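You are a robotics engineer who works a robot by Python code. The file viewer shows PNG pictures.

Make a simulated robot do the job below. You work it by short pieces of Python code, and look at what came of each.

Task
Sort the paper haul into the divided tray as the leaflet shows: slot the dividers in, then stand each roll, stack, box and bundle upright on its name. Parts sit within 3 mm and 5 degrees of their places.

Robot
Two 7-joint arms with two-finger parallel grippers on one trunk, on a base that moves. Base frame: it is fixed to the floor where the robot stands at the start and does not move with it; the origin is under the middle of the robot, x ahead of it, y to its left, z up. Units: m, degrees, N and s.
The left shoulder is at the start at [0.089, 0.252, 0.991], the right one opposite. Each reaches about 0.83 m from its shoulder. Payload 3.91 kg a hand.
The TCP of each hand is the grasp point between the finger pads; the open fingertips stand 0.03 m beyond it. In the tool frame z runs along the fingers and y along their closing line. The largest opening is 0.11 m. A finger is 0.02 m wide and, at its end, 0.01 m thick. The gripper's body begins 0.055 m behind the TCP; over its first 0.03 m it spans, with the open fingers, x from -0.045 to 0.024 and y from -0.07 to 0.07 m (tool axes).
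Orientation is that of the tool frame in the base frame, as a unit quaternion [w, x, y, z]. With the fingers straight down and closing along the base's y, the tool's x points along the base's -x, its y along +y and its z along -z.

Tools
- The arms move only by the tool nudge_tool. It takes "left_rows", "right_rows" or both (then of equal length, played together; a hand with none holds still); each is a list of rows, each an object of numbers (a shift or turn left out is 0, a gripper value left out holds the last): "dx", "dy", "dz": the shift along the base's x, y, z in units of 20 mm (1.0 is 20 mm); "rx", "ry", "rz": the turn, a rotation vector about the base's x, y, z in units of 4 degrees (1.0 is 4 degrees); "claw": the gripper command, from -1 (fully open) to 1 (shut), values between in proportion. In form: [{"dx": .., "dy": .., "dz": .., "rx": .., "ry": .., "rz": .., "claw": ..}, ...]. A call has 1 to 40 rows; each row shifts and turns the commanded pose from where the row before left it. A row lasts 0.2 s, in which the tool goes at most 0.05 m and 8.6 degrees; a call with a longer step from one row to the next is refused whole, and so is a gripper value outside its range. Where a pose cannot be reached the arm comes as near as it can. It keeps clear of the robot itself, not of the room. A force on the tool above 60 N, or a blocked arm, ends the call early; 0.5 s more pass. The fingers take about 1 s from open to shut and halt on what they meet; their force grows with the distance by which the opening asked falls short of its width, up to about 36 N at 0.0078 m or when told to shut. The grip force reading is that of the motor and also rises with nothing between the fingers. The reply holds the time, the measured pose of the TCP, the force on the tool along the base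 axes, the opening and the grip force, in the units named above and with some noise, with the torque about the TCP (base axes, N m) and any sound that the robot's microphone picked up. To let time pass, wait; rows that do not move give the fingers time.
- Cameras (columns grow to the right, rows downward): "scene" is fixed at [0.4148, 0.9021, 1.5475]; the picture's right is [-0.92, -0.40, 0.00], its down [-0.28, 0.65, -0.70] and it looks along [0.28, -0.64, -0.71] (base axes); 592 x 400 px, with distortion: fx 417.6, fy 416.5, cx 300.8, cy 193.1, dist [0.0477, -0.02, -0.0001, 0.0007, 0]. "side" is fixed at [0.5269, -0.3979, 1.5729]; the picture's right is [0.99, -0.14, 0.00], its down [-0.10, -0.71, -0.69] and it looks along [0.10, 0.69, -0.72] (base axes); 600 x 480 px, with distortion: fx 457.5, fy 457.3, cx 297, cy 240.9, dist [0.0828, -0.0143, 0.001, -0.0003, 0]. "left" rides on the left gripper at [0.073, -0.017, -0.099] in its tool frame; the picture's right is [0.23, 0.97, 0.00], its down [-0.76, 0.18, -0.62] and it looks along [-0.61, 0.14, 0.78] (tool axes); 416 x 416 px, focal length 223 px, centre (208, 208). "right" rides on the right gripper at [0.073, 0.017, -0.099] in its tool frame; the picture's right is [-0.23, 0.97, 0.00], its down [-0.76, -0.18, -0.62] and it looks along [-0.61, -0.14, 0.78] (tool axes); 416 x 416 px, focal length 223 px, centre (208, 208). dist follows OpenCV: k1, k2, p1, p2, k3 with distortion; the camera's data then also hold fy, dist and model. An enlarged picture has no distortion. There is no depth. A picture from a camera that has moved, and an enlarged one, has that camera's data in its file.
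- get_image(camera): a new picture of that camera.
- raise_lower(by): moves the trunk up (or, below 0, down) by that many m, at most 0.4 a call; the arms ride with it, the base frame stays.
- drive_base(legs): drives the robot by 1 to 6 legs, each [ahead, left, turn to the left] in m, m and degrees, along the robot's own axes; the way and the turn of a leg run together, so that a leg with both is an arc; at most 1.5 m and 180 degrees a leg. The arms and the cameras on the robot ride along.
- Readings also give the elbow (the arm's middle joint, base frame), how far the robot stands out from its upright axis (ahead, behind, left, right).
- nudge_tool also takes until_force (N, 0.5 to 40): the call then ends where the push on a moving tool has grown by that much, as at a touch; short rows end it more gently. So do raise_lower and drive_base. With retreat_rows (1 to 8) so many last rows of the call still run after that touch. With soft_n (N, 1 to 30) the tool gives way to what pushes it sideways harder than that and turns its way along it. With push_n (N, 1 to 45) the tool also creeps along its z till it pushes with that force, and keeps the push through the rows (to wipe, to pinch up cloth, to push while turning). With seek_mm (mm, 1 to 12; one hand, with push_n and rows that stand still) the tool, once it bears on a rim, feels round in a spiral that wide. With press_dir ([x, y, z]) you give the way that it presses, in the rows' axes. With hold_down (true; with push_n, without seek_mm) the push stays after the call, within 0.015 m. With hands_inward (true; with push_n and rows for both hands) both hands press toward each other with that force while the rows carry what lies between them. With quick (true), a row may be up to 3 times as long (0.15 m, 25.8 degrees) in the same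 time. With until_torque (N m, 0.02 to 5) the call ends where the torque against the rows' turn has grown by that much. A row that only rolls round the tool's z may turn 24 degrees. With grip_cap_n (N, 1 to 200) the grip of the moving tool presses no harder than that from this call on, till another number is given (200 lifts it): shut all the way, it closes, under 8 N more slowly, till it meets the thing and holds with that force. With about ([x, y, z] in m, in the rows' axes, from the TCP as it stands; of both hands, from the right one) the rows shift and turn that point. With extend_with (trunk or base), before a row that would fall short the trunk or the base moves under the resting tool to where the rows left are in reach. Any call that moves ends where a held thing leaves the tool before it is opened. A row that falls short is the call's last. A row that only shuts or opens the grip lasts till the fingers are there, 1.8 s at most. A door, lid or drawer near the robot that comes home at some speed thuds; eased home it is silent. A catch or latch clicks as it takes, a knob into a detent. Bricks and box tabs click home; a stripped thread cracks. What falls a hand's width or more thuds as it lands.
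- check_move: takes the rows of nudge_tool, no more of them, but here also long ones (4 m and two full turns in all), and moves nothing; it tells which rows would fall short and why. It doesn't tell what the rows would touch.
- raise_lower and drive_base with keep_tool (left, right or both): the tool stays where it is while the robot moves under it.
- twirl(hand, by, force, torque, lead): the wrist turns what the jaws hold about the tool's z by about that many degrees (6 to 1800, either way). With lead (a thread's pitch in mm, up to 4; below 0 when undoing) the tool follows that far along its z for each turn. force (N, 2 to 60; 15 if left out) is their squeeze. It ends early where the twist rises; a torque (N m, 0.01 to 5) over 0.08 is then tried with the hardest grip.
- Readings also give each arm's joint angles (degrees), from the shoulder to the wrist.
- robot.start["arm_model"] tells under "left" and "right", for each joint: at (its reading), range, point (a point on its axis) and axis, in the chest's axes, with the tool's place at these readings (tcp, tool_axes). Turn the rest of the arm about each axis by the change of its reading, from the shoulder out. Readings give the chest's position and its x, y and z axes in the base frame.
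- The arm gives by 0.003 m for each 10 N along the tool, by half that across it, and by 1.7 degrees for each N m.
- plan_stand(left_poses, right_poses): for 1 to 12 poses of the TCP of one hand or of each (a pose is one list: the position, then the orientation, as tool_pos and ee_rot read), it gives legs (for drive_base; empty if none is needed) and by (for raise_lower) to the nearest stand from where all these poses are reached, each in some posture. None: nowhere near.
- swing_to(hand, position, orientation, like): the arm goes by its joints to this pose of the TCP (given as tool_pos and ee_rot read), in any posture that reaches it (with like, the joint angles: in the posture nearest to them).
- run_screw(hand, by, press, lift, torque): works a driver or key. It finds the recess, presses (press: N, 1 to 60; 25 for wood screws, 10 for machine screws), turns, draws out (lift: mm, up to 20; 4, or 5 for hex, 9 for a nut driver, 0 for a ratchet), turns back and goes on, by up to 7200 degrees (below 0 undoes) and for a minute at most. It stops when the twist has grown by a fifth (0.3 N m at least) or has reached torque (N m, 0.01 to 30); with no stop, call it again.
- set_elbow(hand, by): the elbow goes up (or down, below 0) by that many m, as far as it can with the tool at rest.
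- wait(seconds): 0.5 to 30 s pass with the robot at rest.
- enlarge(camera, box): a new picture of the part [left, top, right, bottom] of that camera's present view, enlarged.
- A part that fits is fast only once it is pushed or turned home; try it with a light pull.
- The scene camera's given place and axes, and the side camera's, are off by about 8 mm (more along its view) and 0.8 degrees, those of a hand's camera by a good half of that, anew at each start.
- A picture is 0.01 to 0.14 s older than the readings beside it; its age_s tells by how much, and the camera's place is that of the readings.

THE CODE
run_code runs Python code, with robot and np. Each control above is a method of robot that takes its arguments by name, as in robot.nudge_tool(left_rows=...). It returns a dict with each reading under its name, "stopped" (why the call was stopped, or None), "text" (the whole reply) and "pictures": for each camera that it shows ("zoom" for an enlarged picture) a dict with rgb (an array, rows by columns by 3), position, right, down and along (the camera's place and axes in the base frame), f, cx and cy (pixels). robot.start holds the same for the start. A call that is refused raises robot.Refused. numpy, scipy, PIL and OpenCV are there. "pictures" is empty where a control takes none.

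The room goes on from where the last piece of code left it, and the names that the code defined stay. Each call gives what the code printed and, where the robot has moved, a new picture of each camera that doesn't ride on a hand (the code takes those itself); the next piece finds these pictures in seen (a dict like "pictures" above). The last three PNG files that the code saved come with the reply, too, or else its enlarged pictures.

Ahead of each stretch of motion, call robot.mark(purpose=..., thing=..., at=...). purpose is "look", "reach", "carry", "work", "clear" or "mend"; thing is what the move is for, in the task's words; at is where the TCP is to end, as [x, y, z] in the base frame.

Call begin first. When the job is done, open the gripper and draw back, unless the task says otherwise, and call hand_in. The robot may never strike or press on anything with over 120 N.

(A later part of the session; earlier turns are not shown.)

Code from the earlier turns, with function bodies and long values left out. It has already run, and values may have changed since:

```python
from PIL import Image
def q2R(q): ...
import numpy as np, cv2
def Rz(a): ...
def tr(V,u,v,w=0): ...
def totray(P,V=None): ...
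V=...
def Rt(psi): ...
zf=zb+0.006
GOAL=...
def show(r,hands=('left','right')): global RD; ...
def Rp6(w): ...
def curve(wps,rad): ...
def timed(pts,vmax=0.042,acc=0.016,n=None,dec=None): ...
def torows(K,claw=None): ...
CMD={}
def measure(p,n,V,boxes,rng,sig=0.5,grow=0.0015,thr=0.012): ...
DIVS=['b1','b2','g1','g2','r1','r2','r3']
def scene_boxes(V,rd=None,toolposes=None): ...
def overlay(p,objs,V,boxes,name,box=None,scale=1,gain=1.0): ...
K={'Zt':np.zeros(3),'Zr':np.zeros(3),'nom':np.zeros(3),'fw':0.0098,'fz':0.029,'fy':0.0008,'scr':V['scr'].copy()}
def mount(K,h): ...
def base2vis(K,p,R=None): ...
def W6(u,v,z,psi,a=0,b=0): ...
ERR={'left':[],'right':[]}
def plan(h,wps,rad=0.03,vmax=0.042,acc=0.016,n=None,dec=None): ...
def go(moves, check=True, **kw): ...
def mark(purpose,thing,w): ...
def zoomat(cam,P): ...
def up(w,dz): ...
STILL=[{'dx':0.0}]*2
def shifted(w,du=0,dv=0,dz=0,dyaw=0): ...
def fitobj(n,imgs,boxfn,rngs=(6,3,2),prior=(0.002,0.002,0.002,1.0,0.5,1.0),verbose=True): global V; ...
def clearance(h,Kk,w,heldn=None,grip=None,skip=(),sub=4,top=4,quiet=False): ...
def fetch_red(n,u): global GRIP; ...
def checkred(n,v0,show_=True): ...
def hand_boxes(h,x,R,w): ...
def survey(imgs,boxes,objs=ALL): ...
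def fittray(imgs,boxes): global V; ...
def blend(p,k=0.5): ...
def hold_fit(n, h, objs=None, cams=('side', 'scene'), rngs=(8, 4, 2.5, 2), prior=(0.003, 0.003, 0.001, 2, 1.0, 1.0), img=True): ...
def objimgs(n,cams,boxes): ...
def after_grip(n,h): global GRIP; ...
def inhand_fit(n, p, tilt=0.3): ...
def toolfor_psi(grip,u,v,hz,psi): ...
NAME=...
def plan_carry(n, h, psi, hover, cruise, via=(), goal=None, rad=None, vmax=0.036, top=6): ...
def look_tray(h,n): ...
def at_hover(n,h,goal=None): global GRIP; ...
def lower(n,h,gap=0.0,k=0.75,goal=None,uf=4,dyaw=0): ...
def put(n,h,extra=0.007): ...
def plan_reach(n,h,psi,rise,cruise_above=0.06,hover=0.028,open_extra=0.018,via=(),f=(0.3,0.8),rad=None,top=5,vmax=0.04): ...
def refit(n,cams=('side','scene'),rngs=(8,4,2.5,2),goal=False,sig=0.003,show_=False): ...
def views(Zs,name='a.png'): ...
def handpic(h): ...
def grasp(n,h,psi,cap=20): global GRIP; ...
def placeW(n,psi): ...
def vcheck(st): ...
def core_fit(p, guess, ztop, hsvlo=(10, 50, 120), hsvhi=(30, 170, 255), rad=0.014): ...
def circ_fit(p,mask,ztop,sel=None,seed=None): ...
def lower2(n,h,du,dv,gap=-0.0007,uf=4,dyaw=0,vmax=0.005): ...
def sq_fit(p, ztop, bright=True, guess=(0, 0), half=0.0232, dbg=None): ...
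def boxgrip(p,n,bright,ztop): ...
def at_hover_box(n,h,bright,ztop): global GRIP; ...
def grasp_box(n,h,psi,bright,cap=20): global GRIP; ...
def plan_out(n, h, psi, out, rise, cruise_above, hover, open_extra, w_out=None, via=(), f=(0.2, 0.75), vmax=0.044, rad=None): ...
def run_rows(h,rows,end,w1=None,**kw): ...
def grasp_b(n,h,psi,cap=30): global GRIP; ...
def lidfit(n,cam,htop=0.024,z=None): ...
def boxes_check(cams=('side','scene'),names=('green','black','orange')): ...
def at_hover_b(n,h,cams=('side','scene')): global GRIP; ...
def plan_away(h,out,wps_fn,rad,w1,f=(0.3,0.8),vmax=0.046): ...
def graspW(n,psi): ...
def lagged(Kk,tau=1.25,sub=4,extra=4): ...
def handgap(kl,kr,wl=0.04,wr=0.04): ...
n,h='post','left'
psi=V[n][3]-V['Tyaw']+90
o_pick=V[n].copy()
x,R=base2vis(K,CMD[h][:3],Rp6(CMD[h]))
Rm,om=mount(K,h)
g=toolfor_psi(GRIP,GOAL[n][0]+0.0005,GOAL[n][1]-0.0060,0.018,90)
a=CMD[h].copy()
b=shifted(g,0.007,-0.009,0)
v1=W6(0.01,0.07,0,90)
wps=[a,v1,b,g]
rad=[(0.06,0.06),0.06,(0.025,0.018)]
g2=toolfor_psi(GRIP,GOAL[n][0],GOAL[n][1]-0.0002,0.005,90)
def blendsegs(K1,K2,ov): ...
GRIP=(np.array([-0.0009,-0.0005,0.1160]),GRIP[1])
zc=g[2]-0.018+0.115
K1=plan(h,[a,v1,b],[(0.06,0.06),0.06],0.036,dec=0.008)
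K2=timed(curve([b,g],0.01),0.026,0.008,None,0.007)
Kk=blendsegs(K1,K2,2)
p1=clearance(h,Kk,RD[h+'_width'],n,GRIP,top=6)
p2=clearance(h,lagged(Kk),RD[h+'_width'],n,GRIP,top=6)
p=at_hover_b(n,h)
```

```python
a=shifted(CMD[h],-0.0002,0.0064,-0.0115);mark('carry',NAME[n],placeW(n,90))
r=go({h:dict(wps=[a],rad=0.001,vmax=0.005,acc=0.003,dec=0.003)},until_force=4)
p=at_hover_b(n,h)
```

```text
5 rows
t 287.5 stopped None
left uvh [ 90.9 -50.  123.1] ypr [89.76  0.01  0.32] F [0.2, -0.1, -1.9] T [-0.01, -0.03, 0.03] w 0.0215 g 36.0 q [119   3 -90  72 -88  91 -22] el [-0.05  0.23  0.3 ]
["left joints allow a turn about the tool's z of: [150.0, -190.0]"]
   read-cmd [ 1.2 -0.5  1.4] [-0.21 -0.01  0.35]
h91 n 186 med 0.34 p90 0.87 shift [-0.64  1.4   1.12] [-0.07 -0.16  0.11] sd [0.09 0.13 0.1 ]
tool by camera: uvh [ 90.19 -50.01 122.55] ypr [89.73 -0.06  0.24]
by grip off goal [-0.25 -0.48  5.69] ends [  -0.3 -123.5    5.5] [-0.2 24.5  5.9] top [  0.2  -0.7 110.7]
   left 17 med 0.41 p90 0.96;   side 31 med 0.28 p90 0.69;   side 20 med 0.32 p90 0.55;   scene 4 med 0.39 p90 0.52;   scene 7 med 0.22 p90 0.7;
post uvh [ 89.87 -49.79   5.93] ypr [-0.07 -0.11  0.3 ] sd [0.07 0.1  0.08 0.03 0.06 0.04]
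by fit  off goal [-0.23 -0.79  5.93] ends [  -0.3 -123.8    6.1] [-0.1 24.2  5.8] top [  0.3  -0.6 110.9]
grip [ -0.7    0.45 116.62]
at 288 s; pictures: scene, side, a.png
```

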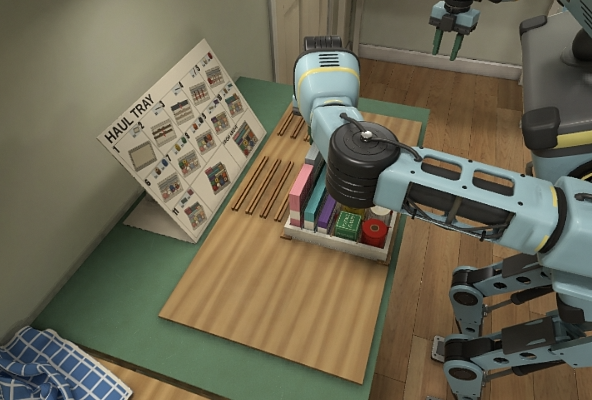

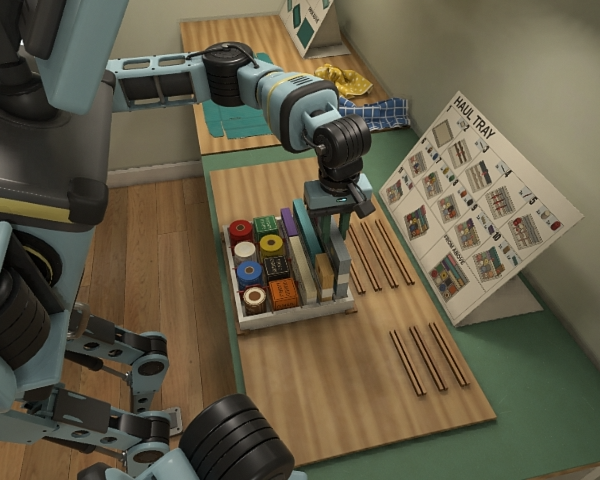

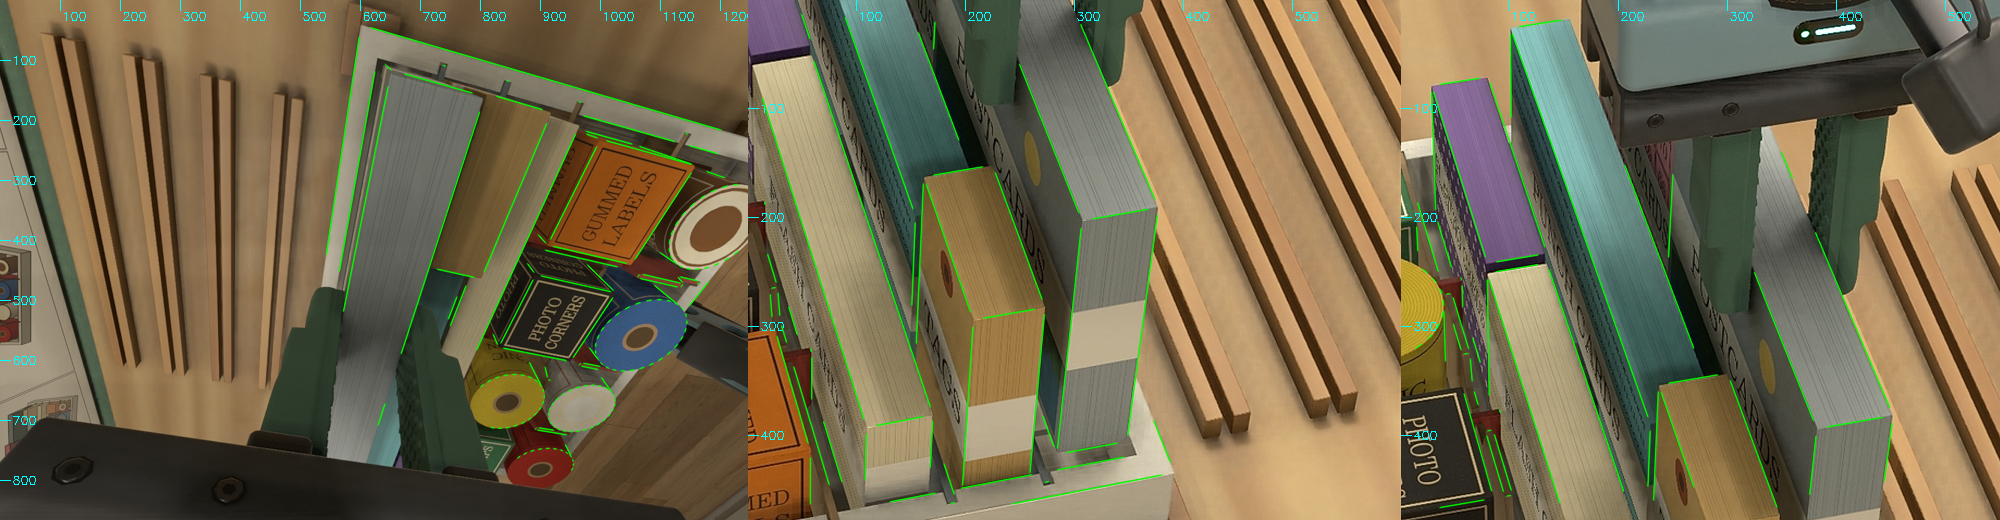

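```python
r=lower2(n,h,0.0,0.4,gap=-0.0009)
p=at_hover_b(n,h)
```

```text
9 rows
t 289.6 stopped None
left uvh [ 90.3 -49.   88.4] ypr [89.76  0.01  0.32] F [0.7, 1.8, -0.6] T [-0.03, 0.02, 0.01] w 0.0215 g 35.8 q [116   3 -92  72 -90  88 -22] el [-0.05  0.23  0.29]
["left joints allow a turn about the tool's z of: [150.0, -190.0]"]
   read-cmd [ 0.5 -0.   1.5] [-0.21 -0.01  0.35]
h92 n 148 med 0.31 p90 0.92 shift [-0.6   0.54  0.3 ] [-0.09 -0.13  0.01] sd [0.05 0.12 0.08]
tool by camera: uvh [ 90.29 -48.79  88.63] ypr [89.75 -0.05  0.25]
by grip off goal [ -0.16   0.41 -27.99] ends [  -0.2 -122.6  -27.8] [ -0.1  25.4 -28.1] top [ 0.4  0.6 77. ]
   left 17 med 0.64 p90 1.8;   side 24 med 0.25 p90 1.53;   side 17 med 0.42 p90 1.49;
post uvh [ 89.59 -48.48 -27.49] ypr [0.05 0.02 0.48] sd [0.17 0.2  0.15 0.06 0.12 0.09]
by fit  off goal [ -0.51   0.52 -27.49] ends [  -0.4 -122.5  -27.5] [ -0.6  25.5 -27.5] top [ 0.4  0.5 77.5]
grip [ -0.8    0.81 116.12]
at 290 s; pictures: scene, side, a.png
```

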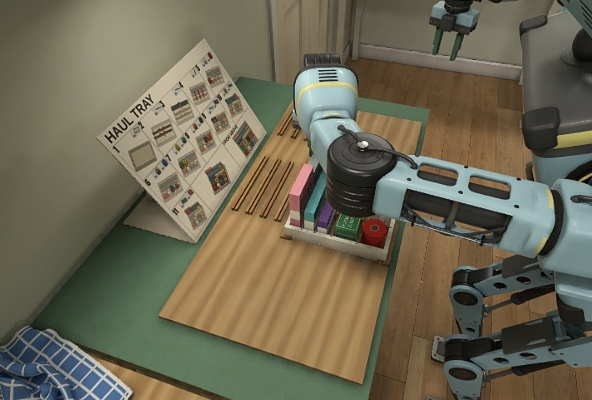

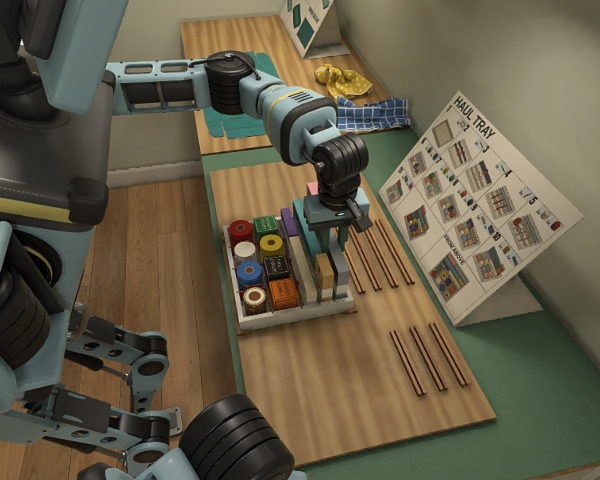

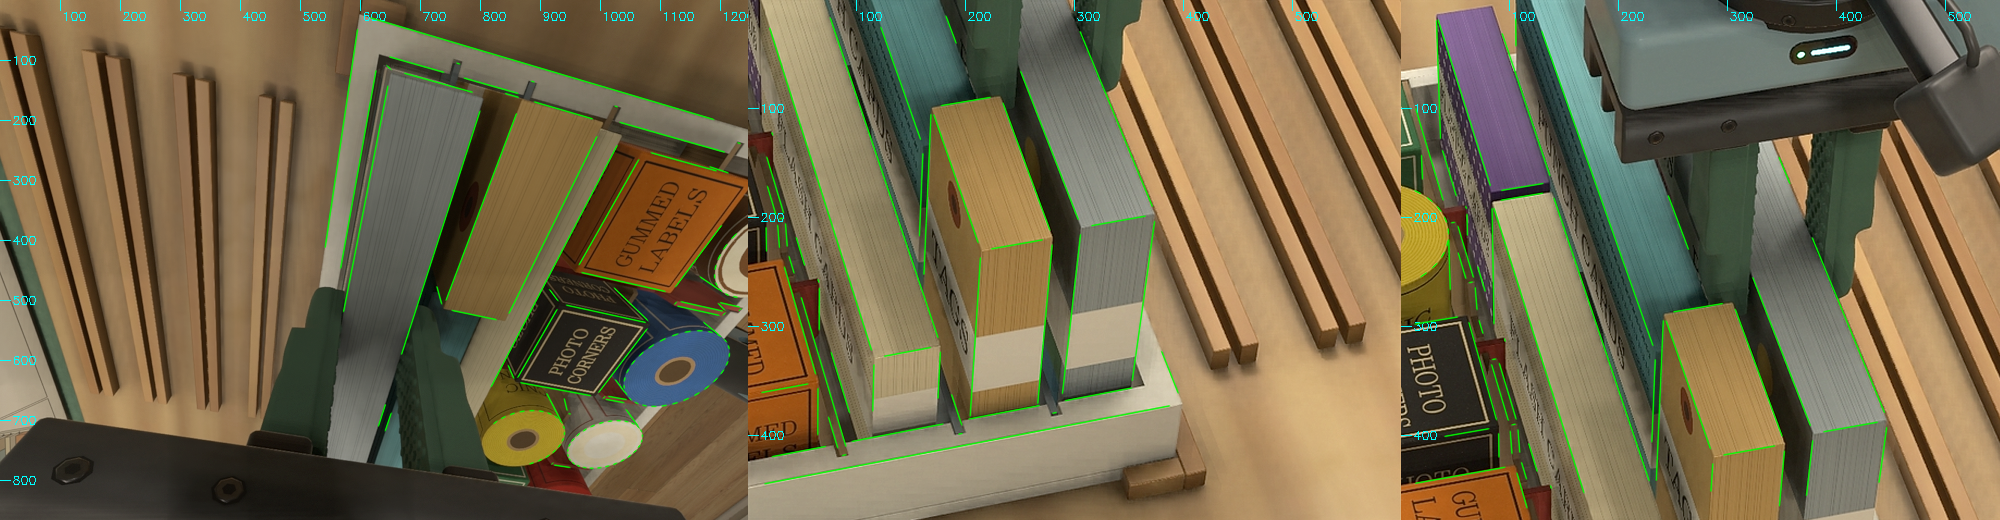

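```python
o=V[n].copy();put(n,h,extra=0.018);V[n]=np.r_[o[:2],zf,o[3],0,0]
parkL=W6(-0.125,0.540,V['T'][2]+0.160,80)
rows,end,pr=plan_away(h,(5,12,18),lambda c:[up(c,0.045),parkL],[(0.03,0.05)],0.040)
rows=[{k:v for k,v in r_.items() if k!='claw'} for r_ in rows]
assert pr.min()>0.005
mark('clear',NAME[n],end)
r=run_rows(h,rows,end,0.040)
```

```text
t 290.2 stopped None
left uvh [ 89.8 -48.9  86.3] ypr [89.76 -0.07  0.25] F [-0.5, -0.4, 1.0] T [0.03, -0.01, -0.02] w 0.0404 g 0.2 q [116   3 -92  72 -90  88 -22] el [-0.05  0.22  0.29]
["left joints allow a turn about the tool's z of: [150.0, -190.0]"]
18 rows; nearest: [(('tip', 'tags'), np.float64(15.8), 'row', np.float64(0.0)), (('tip', 'post'), np.float64(15.8), 'row', np.float64(0.0)), (('tip', 'bingo'), np.float64(36.3), 'row', np.float64(2.5)), (('tip', 'punch'), np.float64(37.7), 'row', np.float64(0.0))]
  min per row [16, 27, 36, 40, 39, 39, 38, 40, 70, 109, 136, 153, 153, 184, 224, 250, 277, 294]
[ 90. -49. 122.] 90 [ 90. -49. 133.] 90 [ 86. -38. 159.] 90 [ 72.   1. 166.] 89 [ 57.  42. 166.] 88 [ 42.  83. 165.] 88 [ 27. 124. 165.] 87 [ 12. 165. 164.] 86 [ -3. 206. 164.] 86 [-18. 247. 163.] 85 [-33. 288. 163.] 84 [-48. 329. 162.] 84 [-63. 370. 162.] 83 [-78. 411. 161.] 82 [-93. 452. 161.] 81 [-106.  489.  160.] 81 [-116.  516.  160.] 80 [-122.  533.  160.] 80 [-125.  540.  160.] 80 21 rows
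t 294.9 stopped None
left uvh [-125.5  539.5  161.7] ypr [79.62 -0.02  0.32] F [0.1, 0.9, 0.1] T [0.0, 0.01, -0.03] w 0.0404 g 0.1 q [122 103 -84 113 -86 101 -90] el [-0.43  0.57  0.29]
["left joints allow a turn about the tool's z of: [80.0, -260.0]"]
   read-cmd [-0.6 -0.7  2.1] [-0.34 -0.04  0.35]
at 295 s; pictures: scene, side
```

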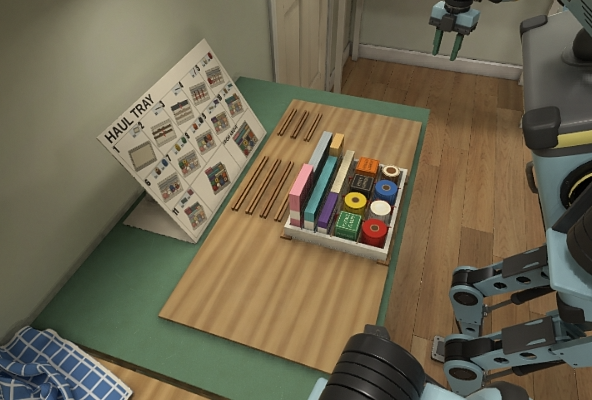

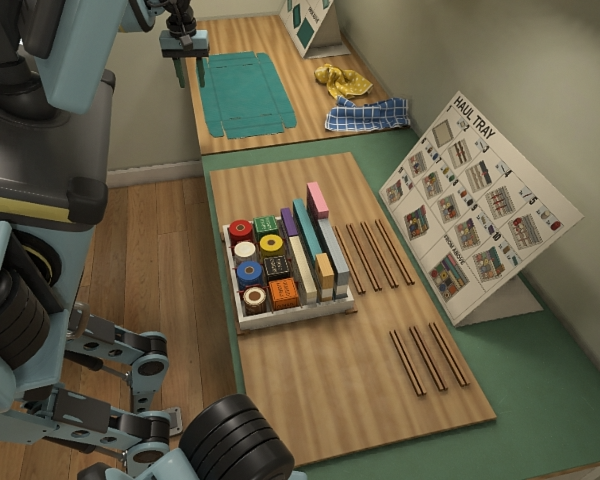

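```python
for m_ in('milk','red','nickel','blue','yellow','flash','play','tags','punch','post','bingo'):
    refit(m_,goal=True,rngs=(5,3,2))
boxes_check()
# tilt and height check of the bundles, with all six freedoms
Bf=lambda V:scene_boxes(V,RD)
for m_ in('flash','play','tags','punch','post','bingo'):
    o0=V[m_].copy();Z=objimgs(m_,('side','scene'),Bf(V));fitobj(m_,Z,Bf,rngs=(3,2),prior=(0.002,0.002,0.002,1,1,1),verbose=False)
    print(m_,'h',round(totray(V[m_][:3])[2]*1000,1),'tilt',np.round(V[m_][4:],2),'off',np.round((totray(V[m_][:3])[:2]-GOAL[m_])*1000,1));V[m_]=o0
a=robot.enlarge(camera='side',box=[195,170,385,340])['pictures']['zoom']['rgb'];b=robot.enlarge(camera='scene',box=[265,120,430,275])['pictures']['zoom']['rgb'];c=robot.enlarge(camera='side',box=[385,230,485,320])['pictures']['zoom']['rgb']
Image.fromarray(a).resize((a.shape[1]*2,a.shape[0]*2),Image.LANCZOS).save('a.png');Image.fromarray(b).resize((b.shape[1]*2,b.shape[0]*2),Image.LANCZOS).save('b.png');Image.fromarray(c).resize((c.shape[1]*2,c.shape[0]*2),Image.LANCZOS).save('c.png')
```

```text
milk: ['side', 'scene'] edges 65/66 med 0.17 p80 0.25 moved [-0. -0.  0.] OFF GOAL [ 0.6 -0.2] yaw 15.0
red: ['side', 'scene'] edges 71/73 med 0.11 p80 0.45 moved [ 0. -0.  0.] OFF GOAL [ 0.6 -0.1] yaw -4.8
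nickel: ['side', 'scene'] edges 63/67 med 0.31 p80 1.04 moved [-0.  0.  0.] OFF GOAL [ 0.3 -1.1] yaw -5.0
blue: ['side', 'scene'] edges 71/72 med 0.20 p80 0.39 moved [-0.  0.  0.] OFF GOAL [ 0.3 -0.5] yaw 0.1
yellow: ['side', 'scene'] edges 64/64 med 0.21 p80 0.38 moved [-0.  -0.3  0. ] OFF GOAL [0.2 0.1] yaw -0.2
flash: ['side', 'side', 'scene', 'scene'] edges 113/114 med 0.25 p80 0.36 moved [ 0.  0. -0.] OFF GOAL [-0.6  0.4] yaw 0.2
play: ['side', 'scene'] edges 52/52 med 0.69 p80 1.40 moved [0.1 0.1 0.2] OFF GOAL [0.1 0.7] yaw 0.3
tags: ['side', 'scene'] edges 46/46 med 0.21 p80 0.34 moved [ 0.  -0.  -0.1] OFF GOAL [ 0.5 -0.9] yaw -0.4
punch: ['side', 'side', 'scene', 'scene'] edges 108/108 med 0.28 p80 0.35 moved [-0.  0.  0.] OFF GOAL [-0.5  0.6] yaw 0.2
post: ['side', 'side', 'scene', 'scene'] edges 97/98 med 0.25 p80 0.34 moved [ 0.5  0.2 -0. ] OFF GOAL [0.  0.6] yaw 0.0
bingo: ['side', 'scene'] edges 56/57 med 0.28 p80 0.38 moved [ 0.  -0.1  0. ] OFF GOAL [ 1.4 -1. ] yaw 0.2
green [array([-0.45, -0.69,  0.26, 41.8 , 42.26]), array([-0.39, -0.9 ,  0.13, 41.76, 42.22])]
black [array([-1.46, -0.01, -0.37, 41.8 , 42.24]), array([-1.54, -0.16, -0.4 , 41.79, 42.26])]
orange [array([-0.2 , -0.54, -0.05, 41.8 , 42.27]), array([-0.28, -0.8 , -0.06, 41.8 , 42.21])]
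flash h -28.2 tilt [-0.03 -0.03] off [-0.6  0.4]
play h -27.9 tilt [ 0.16 -0.73] off [0.7 0.9]
tags h -28.1 tilt [-0.01  0.11] off [ 0.3 -0.9]
punch h -28.2 tilt [-0.07  0.3 ] off [-0.8  0.5]
post h -28.2 tilt [-0.11  0.25] off [-0.4  0.4]
bingo h -28.1 tilt [-0.1  -0.02] off [ 1.5 -1.2]
at 295 s; pictures: a.png, b.png, c.png
```

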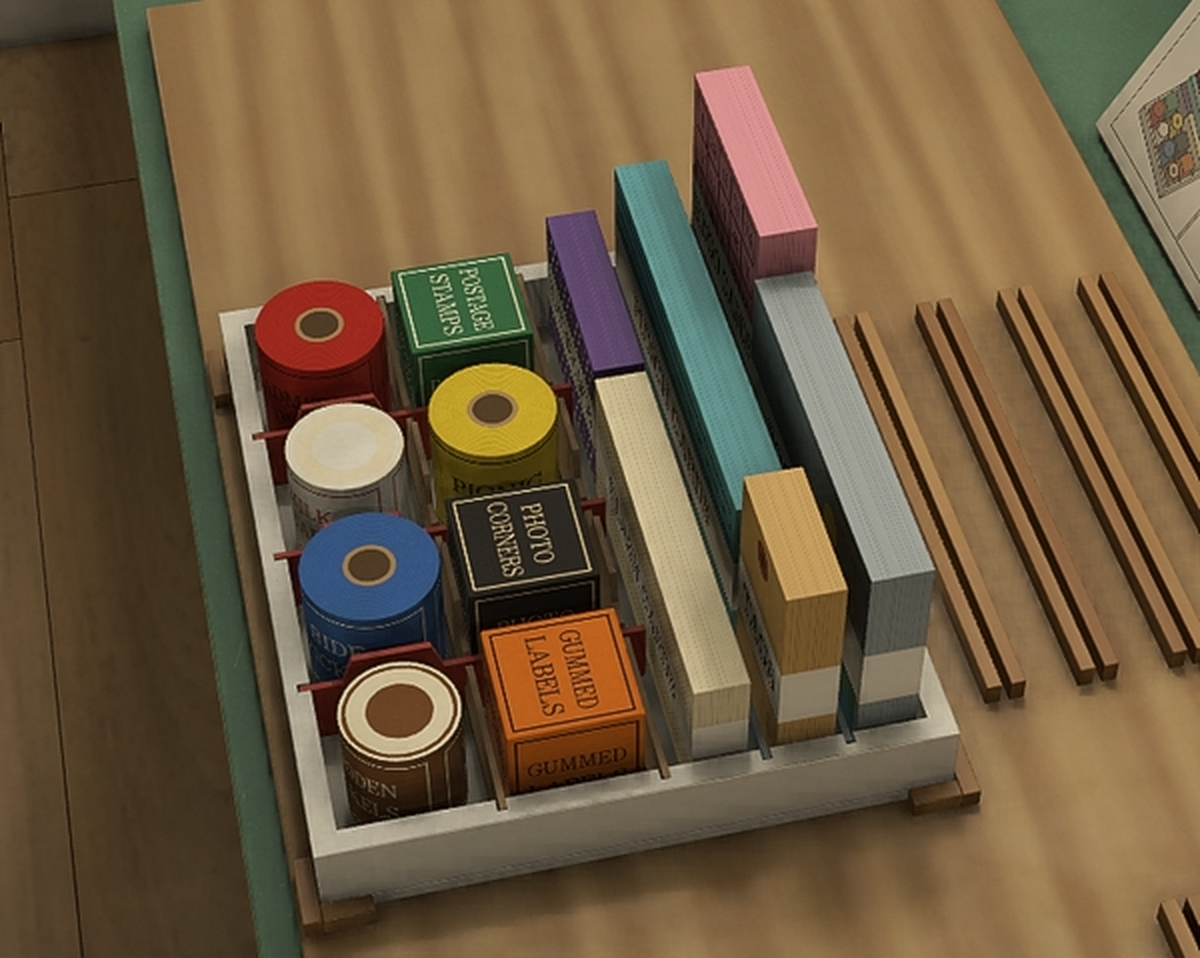

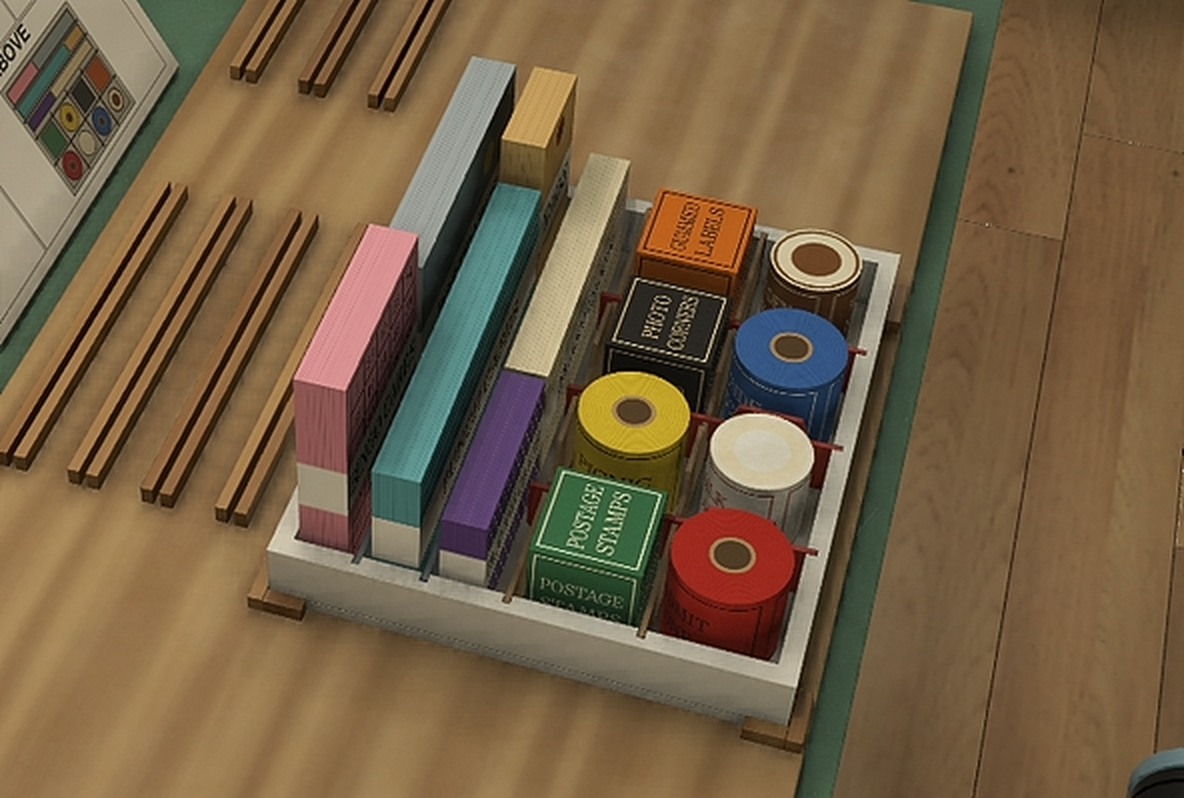

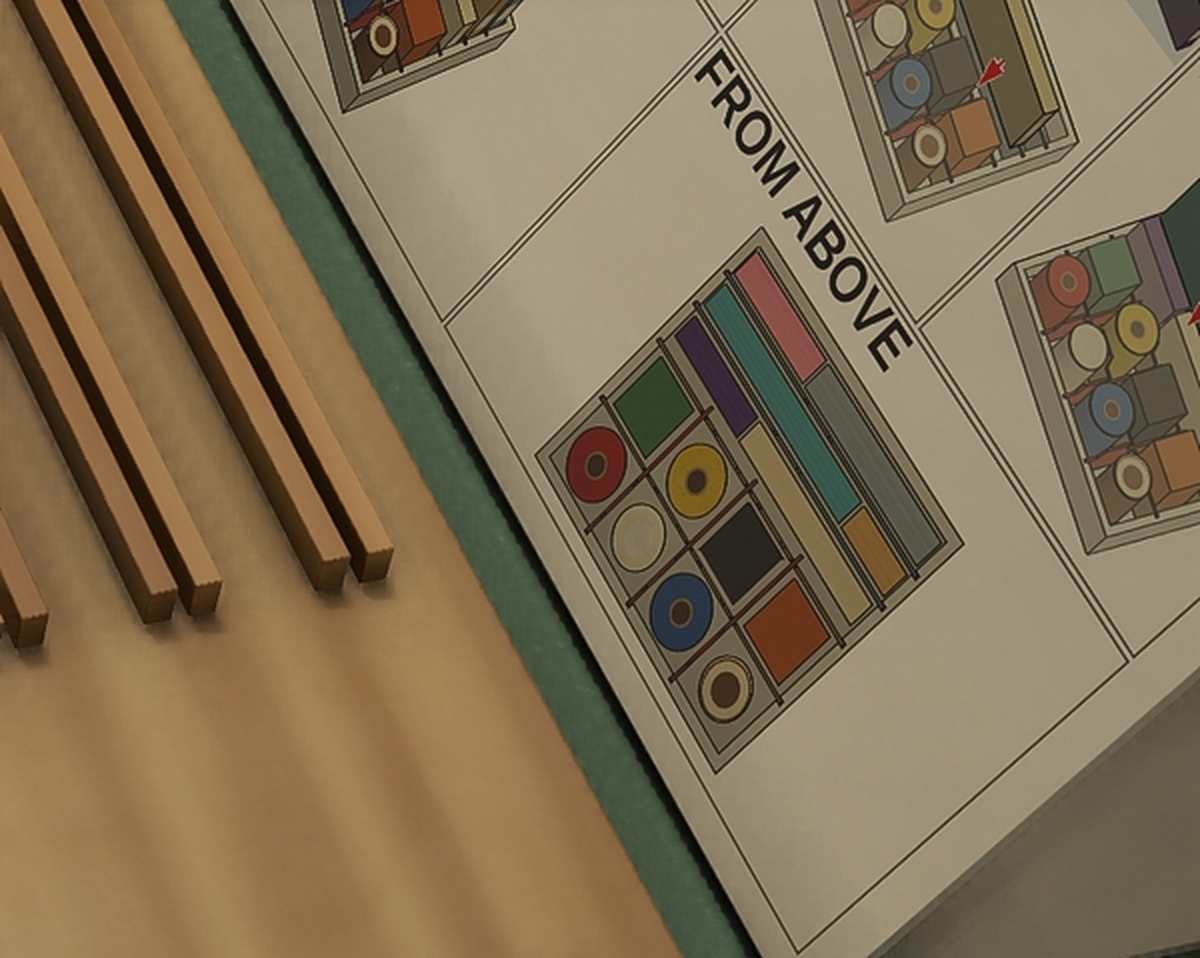

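```python
B=scene_boxes(V,RD)
Zs=[zoomat(c,tr(V,u,v,0)) for c in('side','scene') for u,v in((-60,-70),(-60,70),(50,-90),(50,90))]
for m_ in ['tray']+DIVS:
    G=[g for z in Zs for g in[measure(z,m_,V,B,3.0,sig=0.5)] if g]
    if G:
        r_=np.concatenate([g(V)*g.sig for g in G]);print(m_,len(r_),'edge px med',np.round(np.median(np.abs(r_)),2),'p80',np.round(np.percentile(np.abs(r_),80),2), '' if m_=='tray' else np.round(totray(V[m_][:3])*1000,1))
    else: print(m_,'no edges')
ims=[overlay(z,['tray']+DIVS,V,B,None,scale=480/z['rgb'].shape[0]+0.003,gain=1.3)[:480,:600] for z in (Zs[0],Zs[2],Zs[5],Zs[7])]
Image.fromarray(np.vstack([np.hstack(ims[:2]),np.hstack(ims[2:])])).save('a.png')
print(RD['left_width'],RD['right_width'])
```

```text
tray no edges
b1 no edges
b2 no edges
g1 no edges
g2 no edges
r1 no edges
r2 no edges
r3 no edges
0.0404 0.0413
at 295 s; pictures: a.png
```

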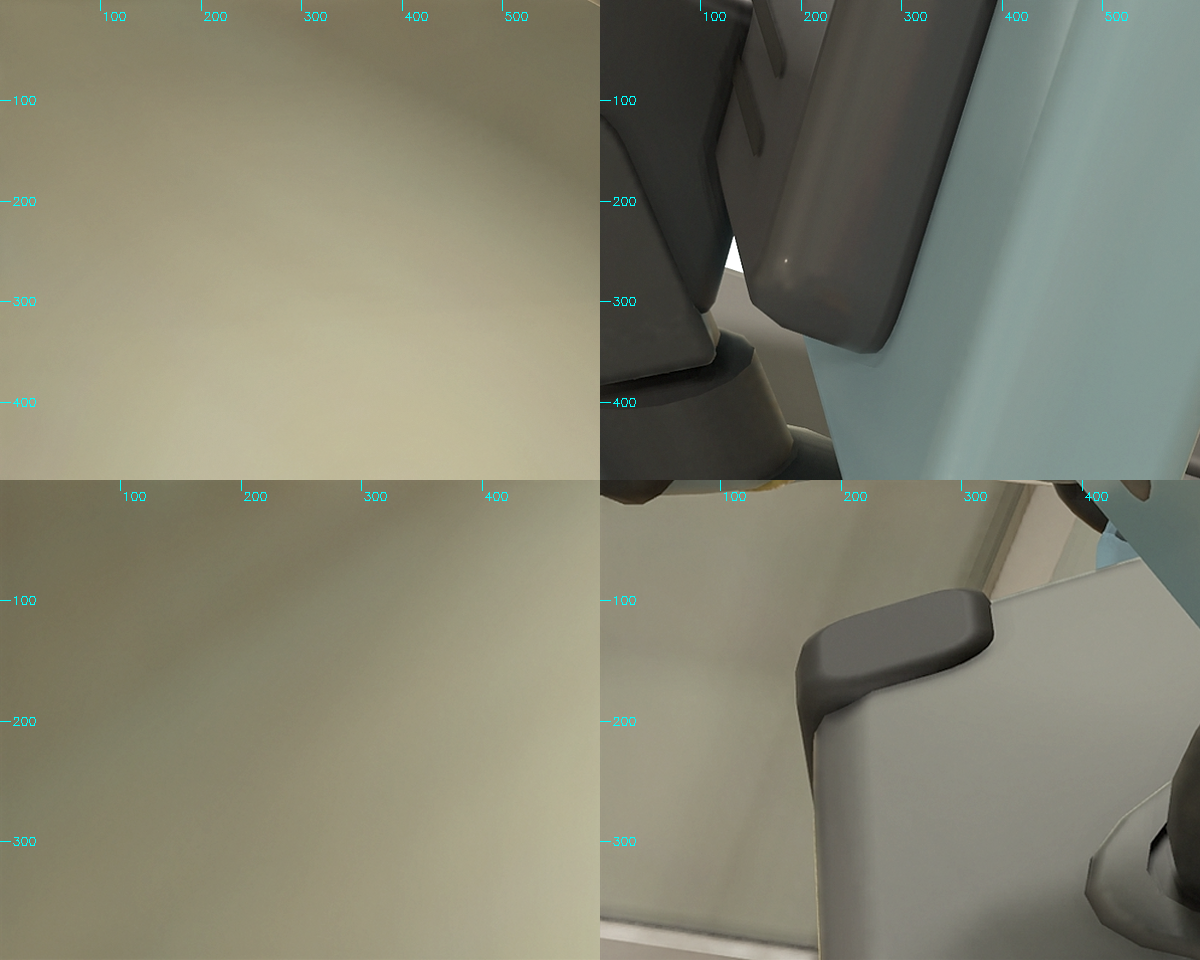

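```python
Zs=[zoomat(c,tr(V,u/1000,v/1000,0)) for c in('side','scene') for u,v in((-60,-70),(-60,70),(50,-90),(50,90))]
for m_ in ['tray']+DIVS:
    G=[g for z in Zs for g in[measure(z,m_,V,B,3.0,sig=0.5)] if g]
    if G:
        r_=np.concatenate([g(V)*g.sig for g in G]);print(m_,len(r_),'edge px med',np.round(np.median(np.abs(r_)),2),'p80',np.round(np.percentile(np.abs(r_),80),2), '' if m_=='tray' else np.round(totray(V[m_][:3])*1000,1))
    else: print(m_,'no edges')
ims=[overlay(z,['tray']+DIVS,V,B,None,scale=1.3,gain=1.3)[:515,:760] for z in (Zs[0],Zs[2],Zs[5],Zs[7])]
Image.fromarray(np.vstack([np.hstack(ims[:2]),np.hstack(ims[2:])])).save('a.png')
```

```text
tray 127 edge px med 0.31 p80 0.48 
b1 164 edge px med 0.33 p80 0.67 [-47.4  -0.1 -28.1]
b2 133 edge px med 0.27 p80 0.51 [  9.   -0.4 -27.9]
g1 4 edge px med 0.53 p80 1.39 [ 44.9  -0.6 -28. ]
g2 3 edge px med 0.12 p80 1.68 [ 74.6   0.4 -28. ]
r1 22 edge px med 0.21 p80 0.63 [-45.1 -63.  -28. ]
r2 19 edge px med 0.27 p80 0.96 [-45.6   0.3 -28. ]
r3 14 edge px med 0.37 p80 2.5 [-45.2  62.5 -28. ]
at 295 s; pictures: a.png
```

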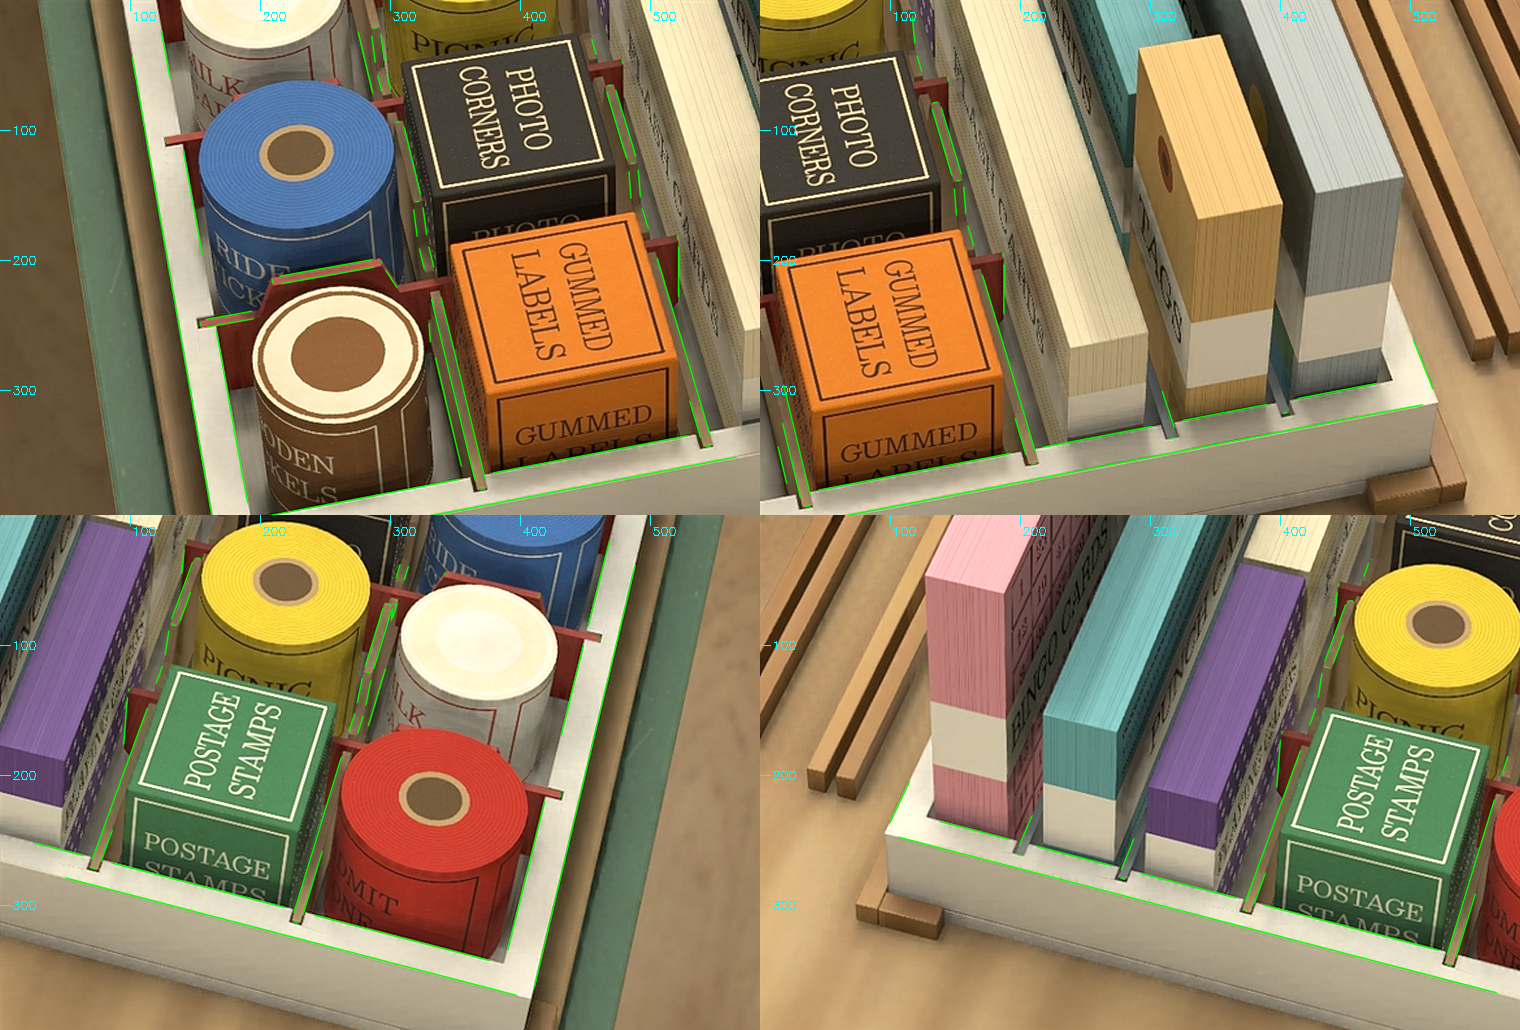

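Request:
hand_in()

```text
Handed in.
```

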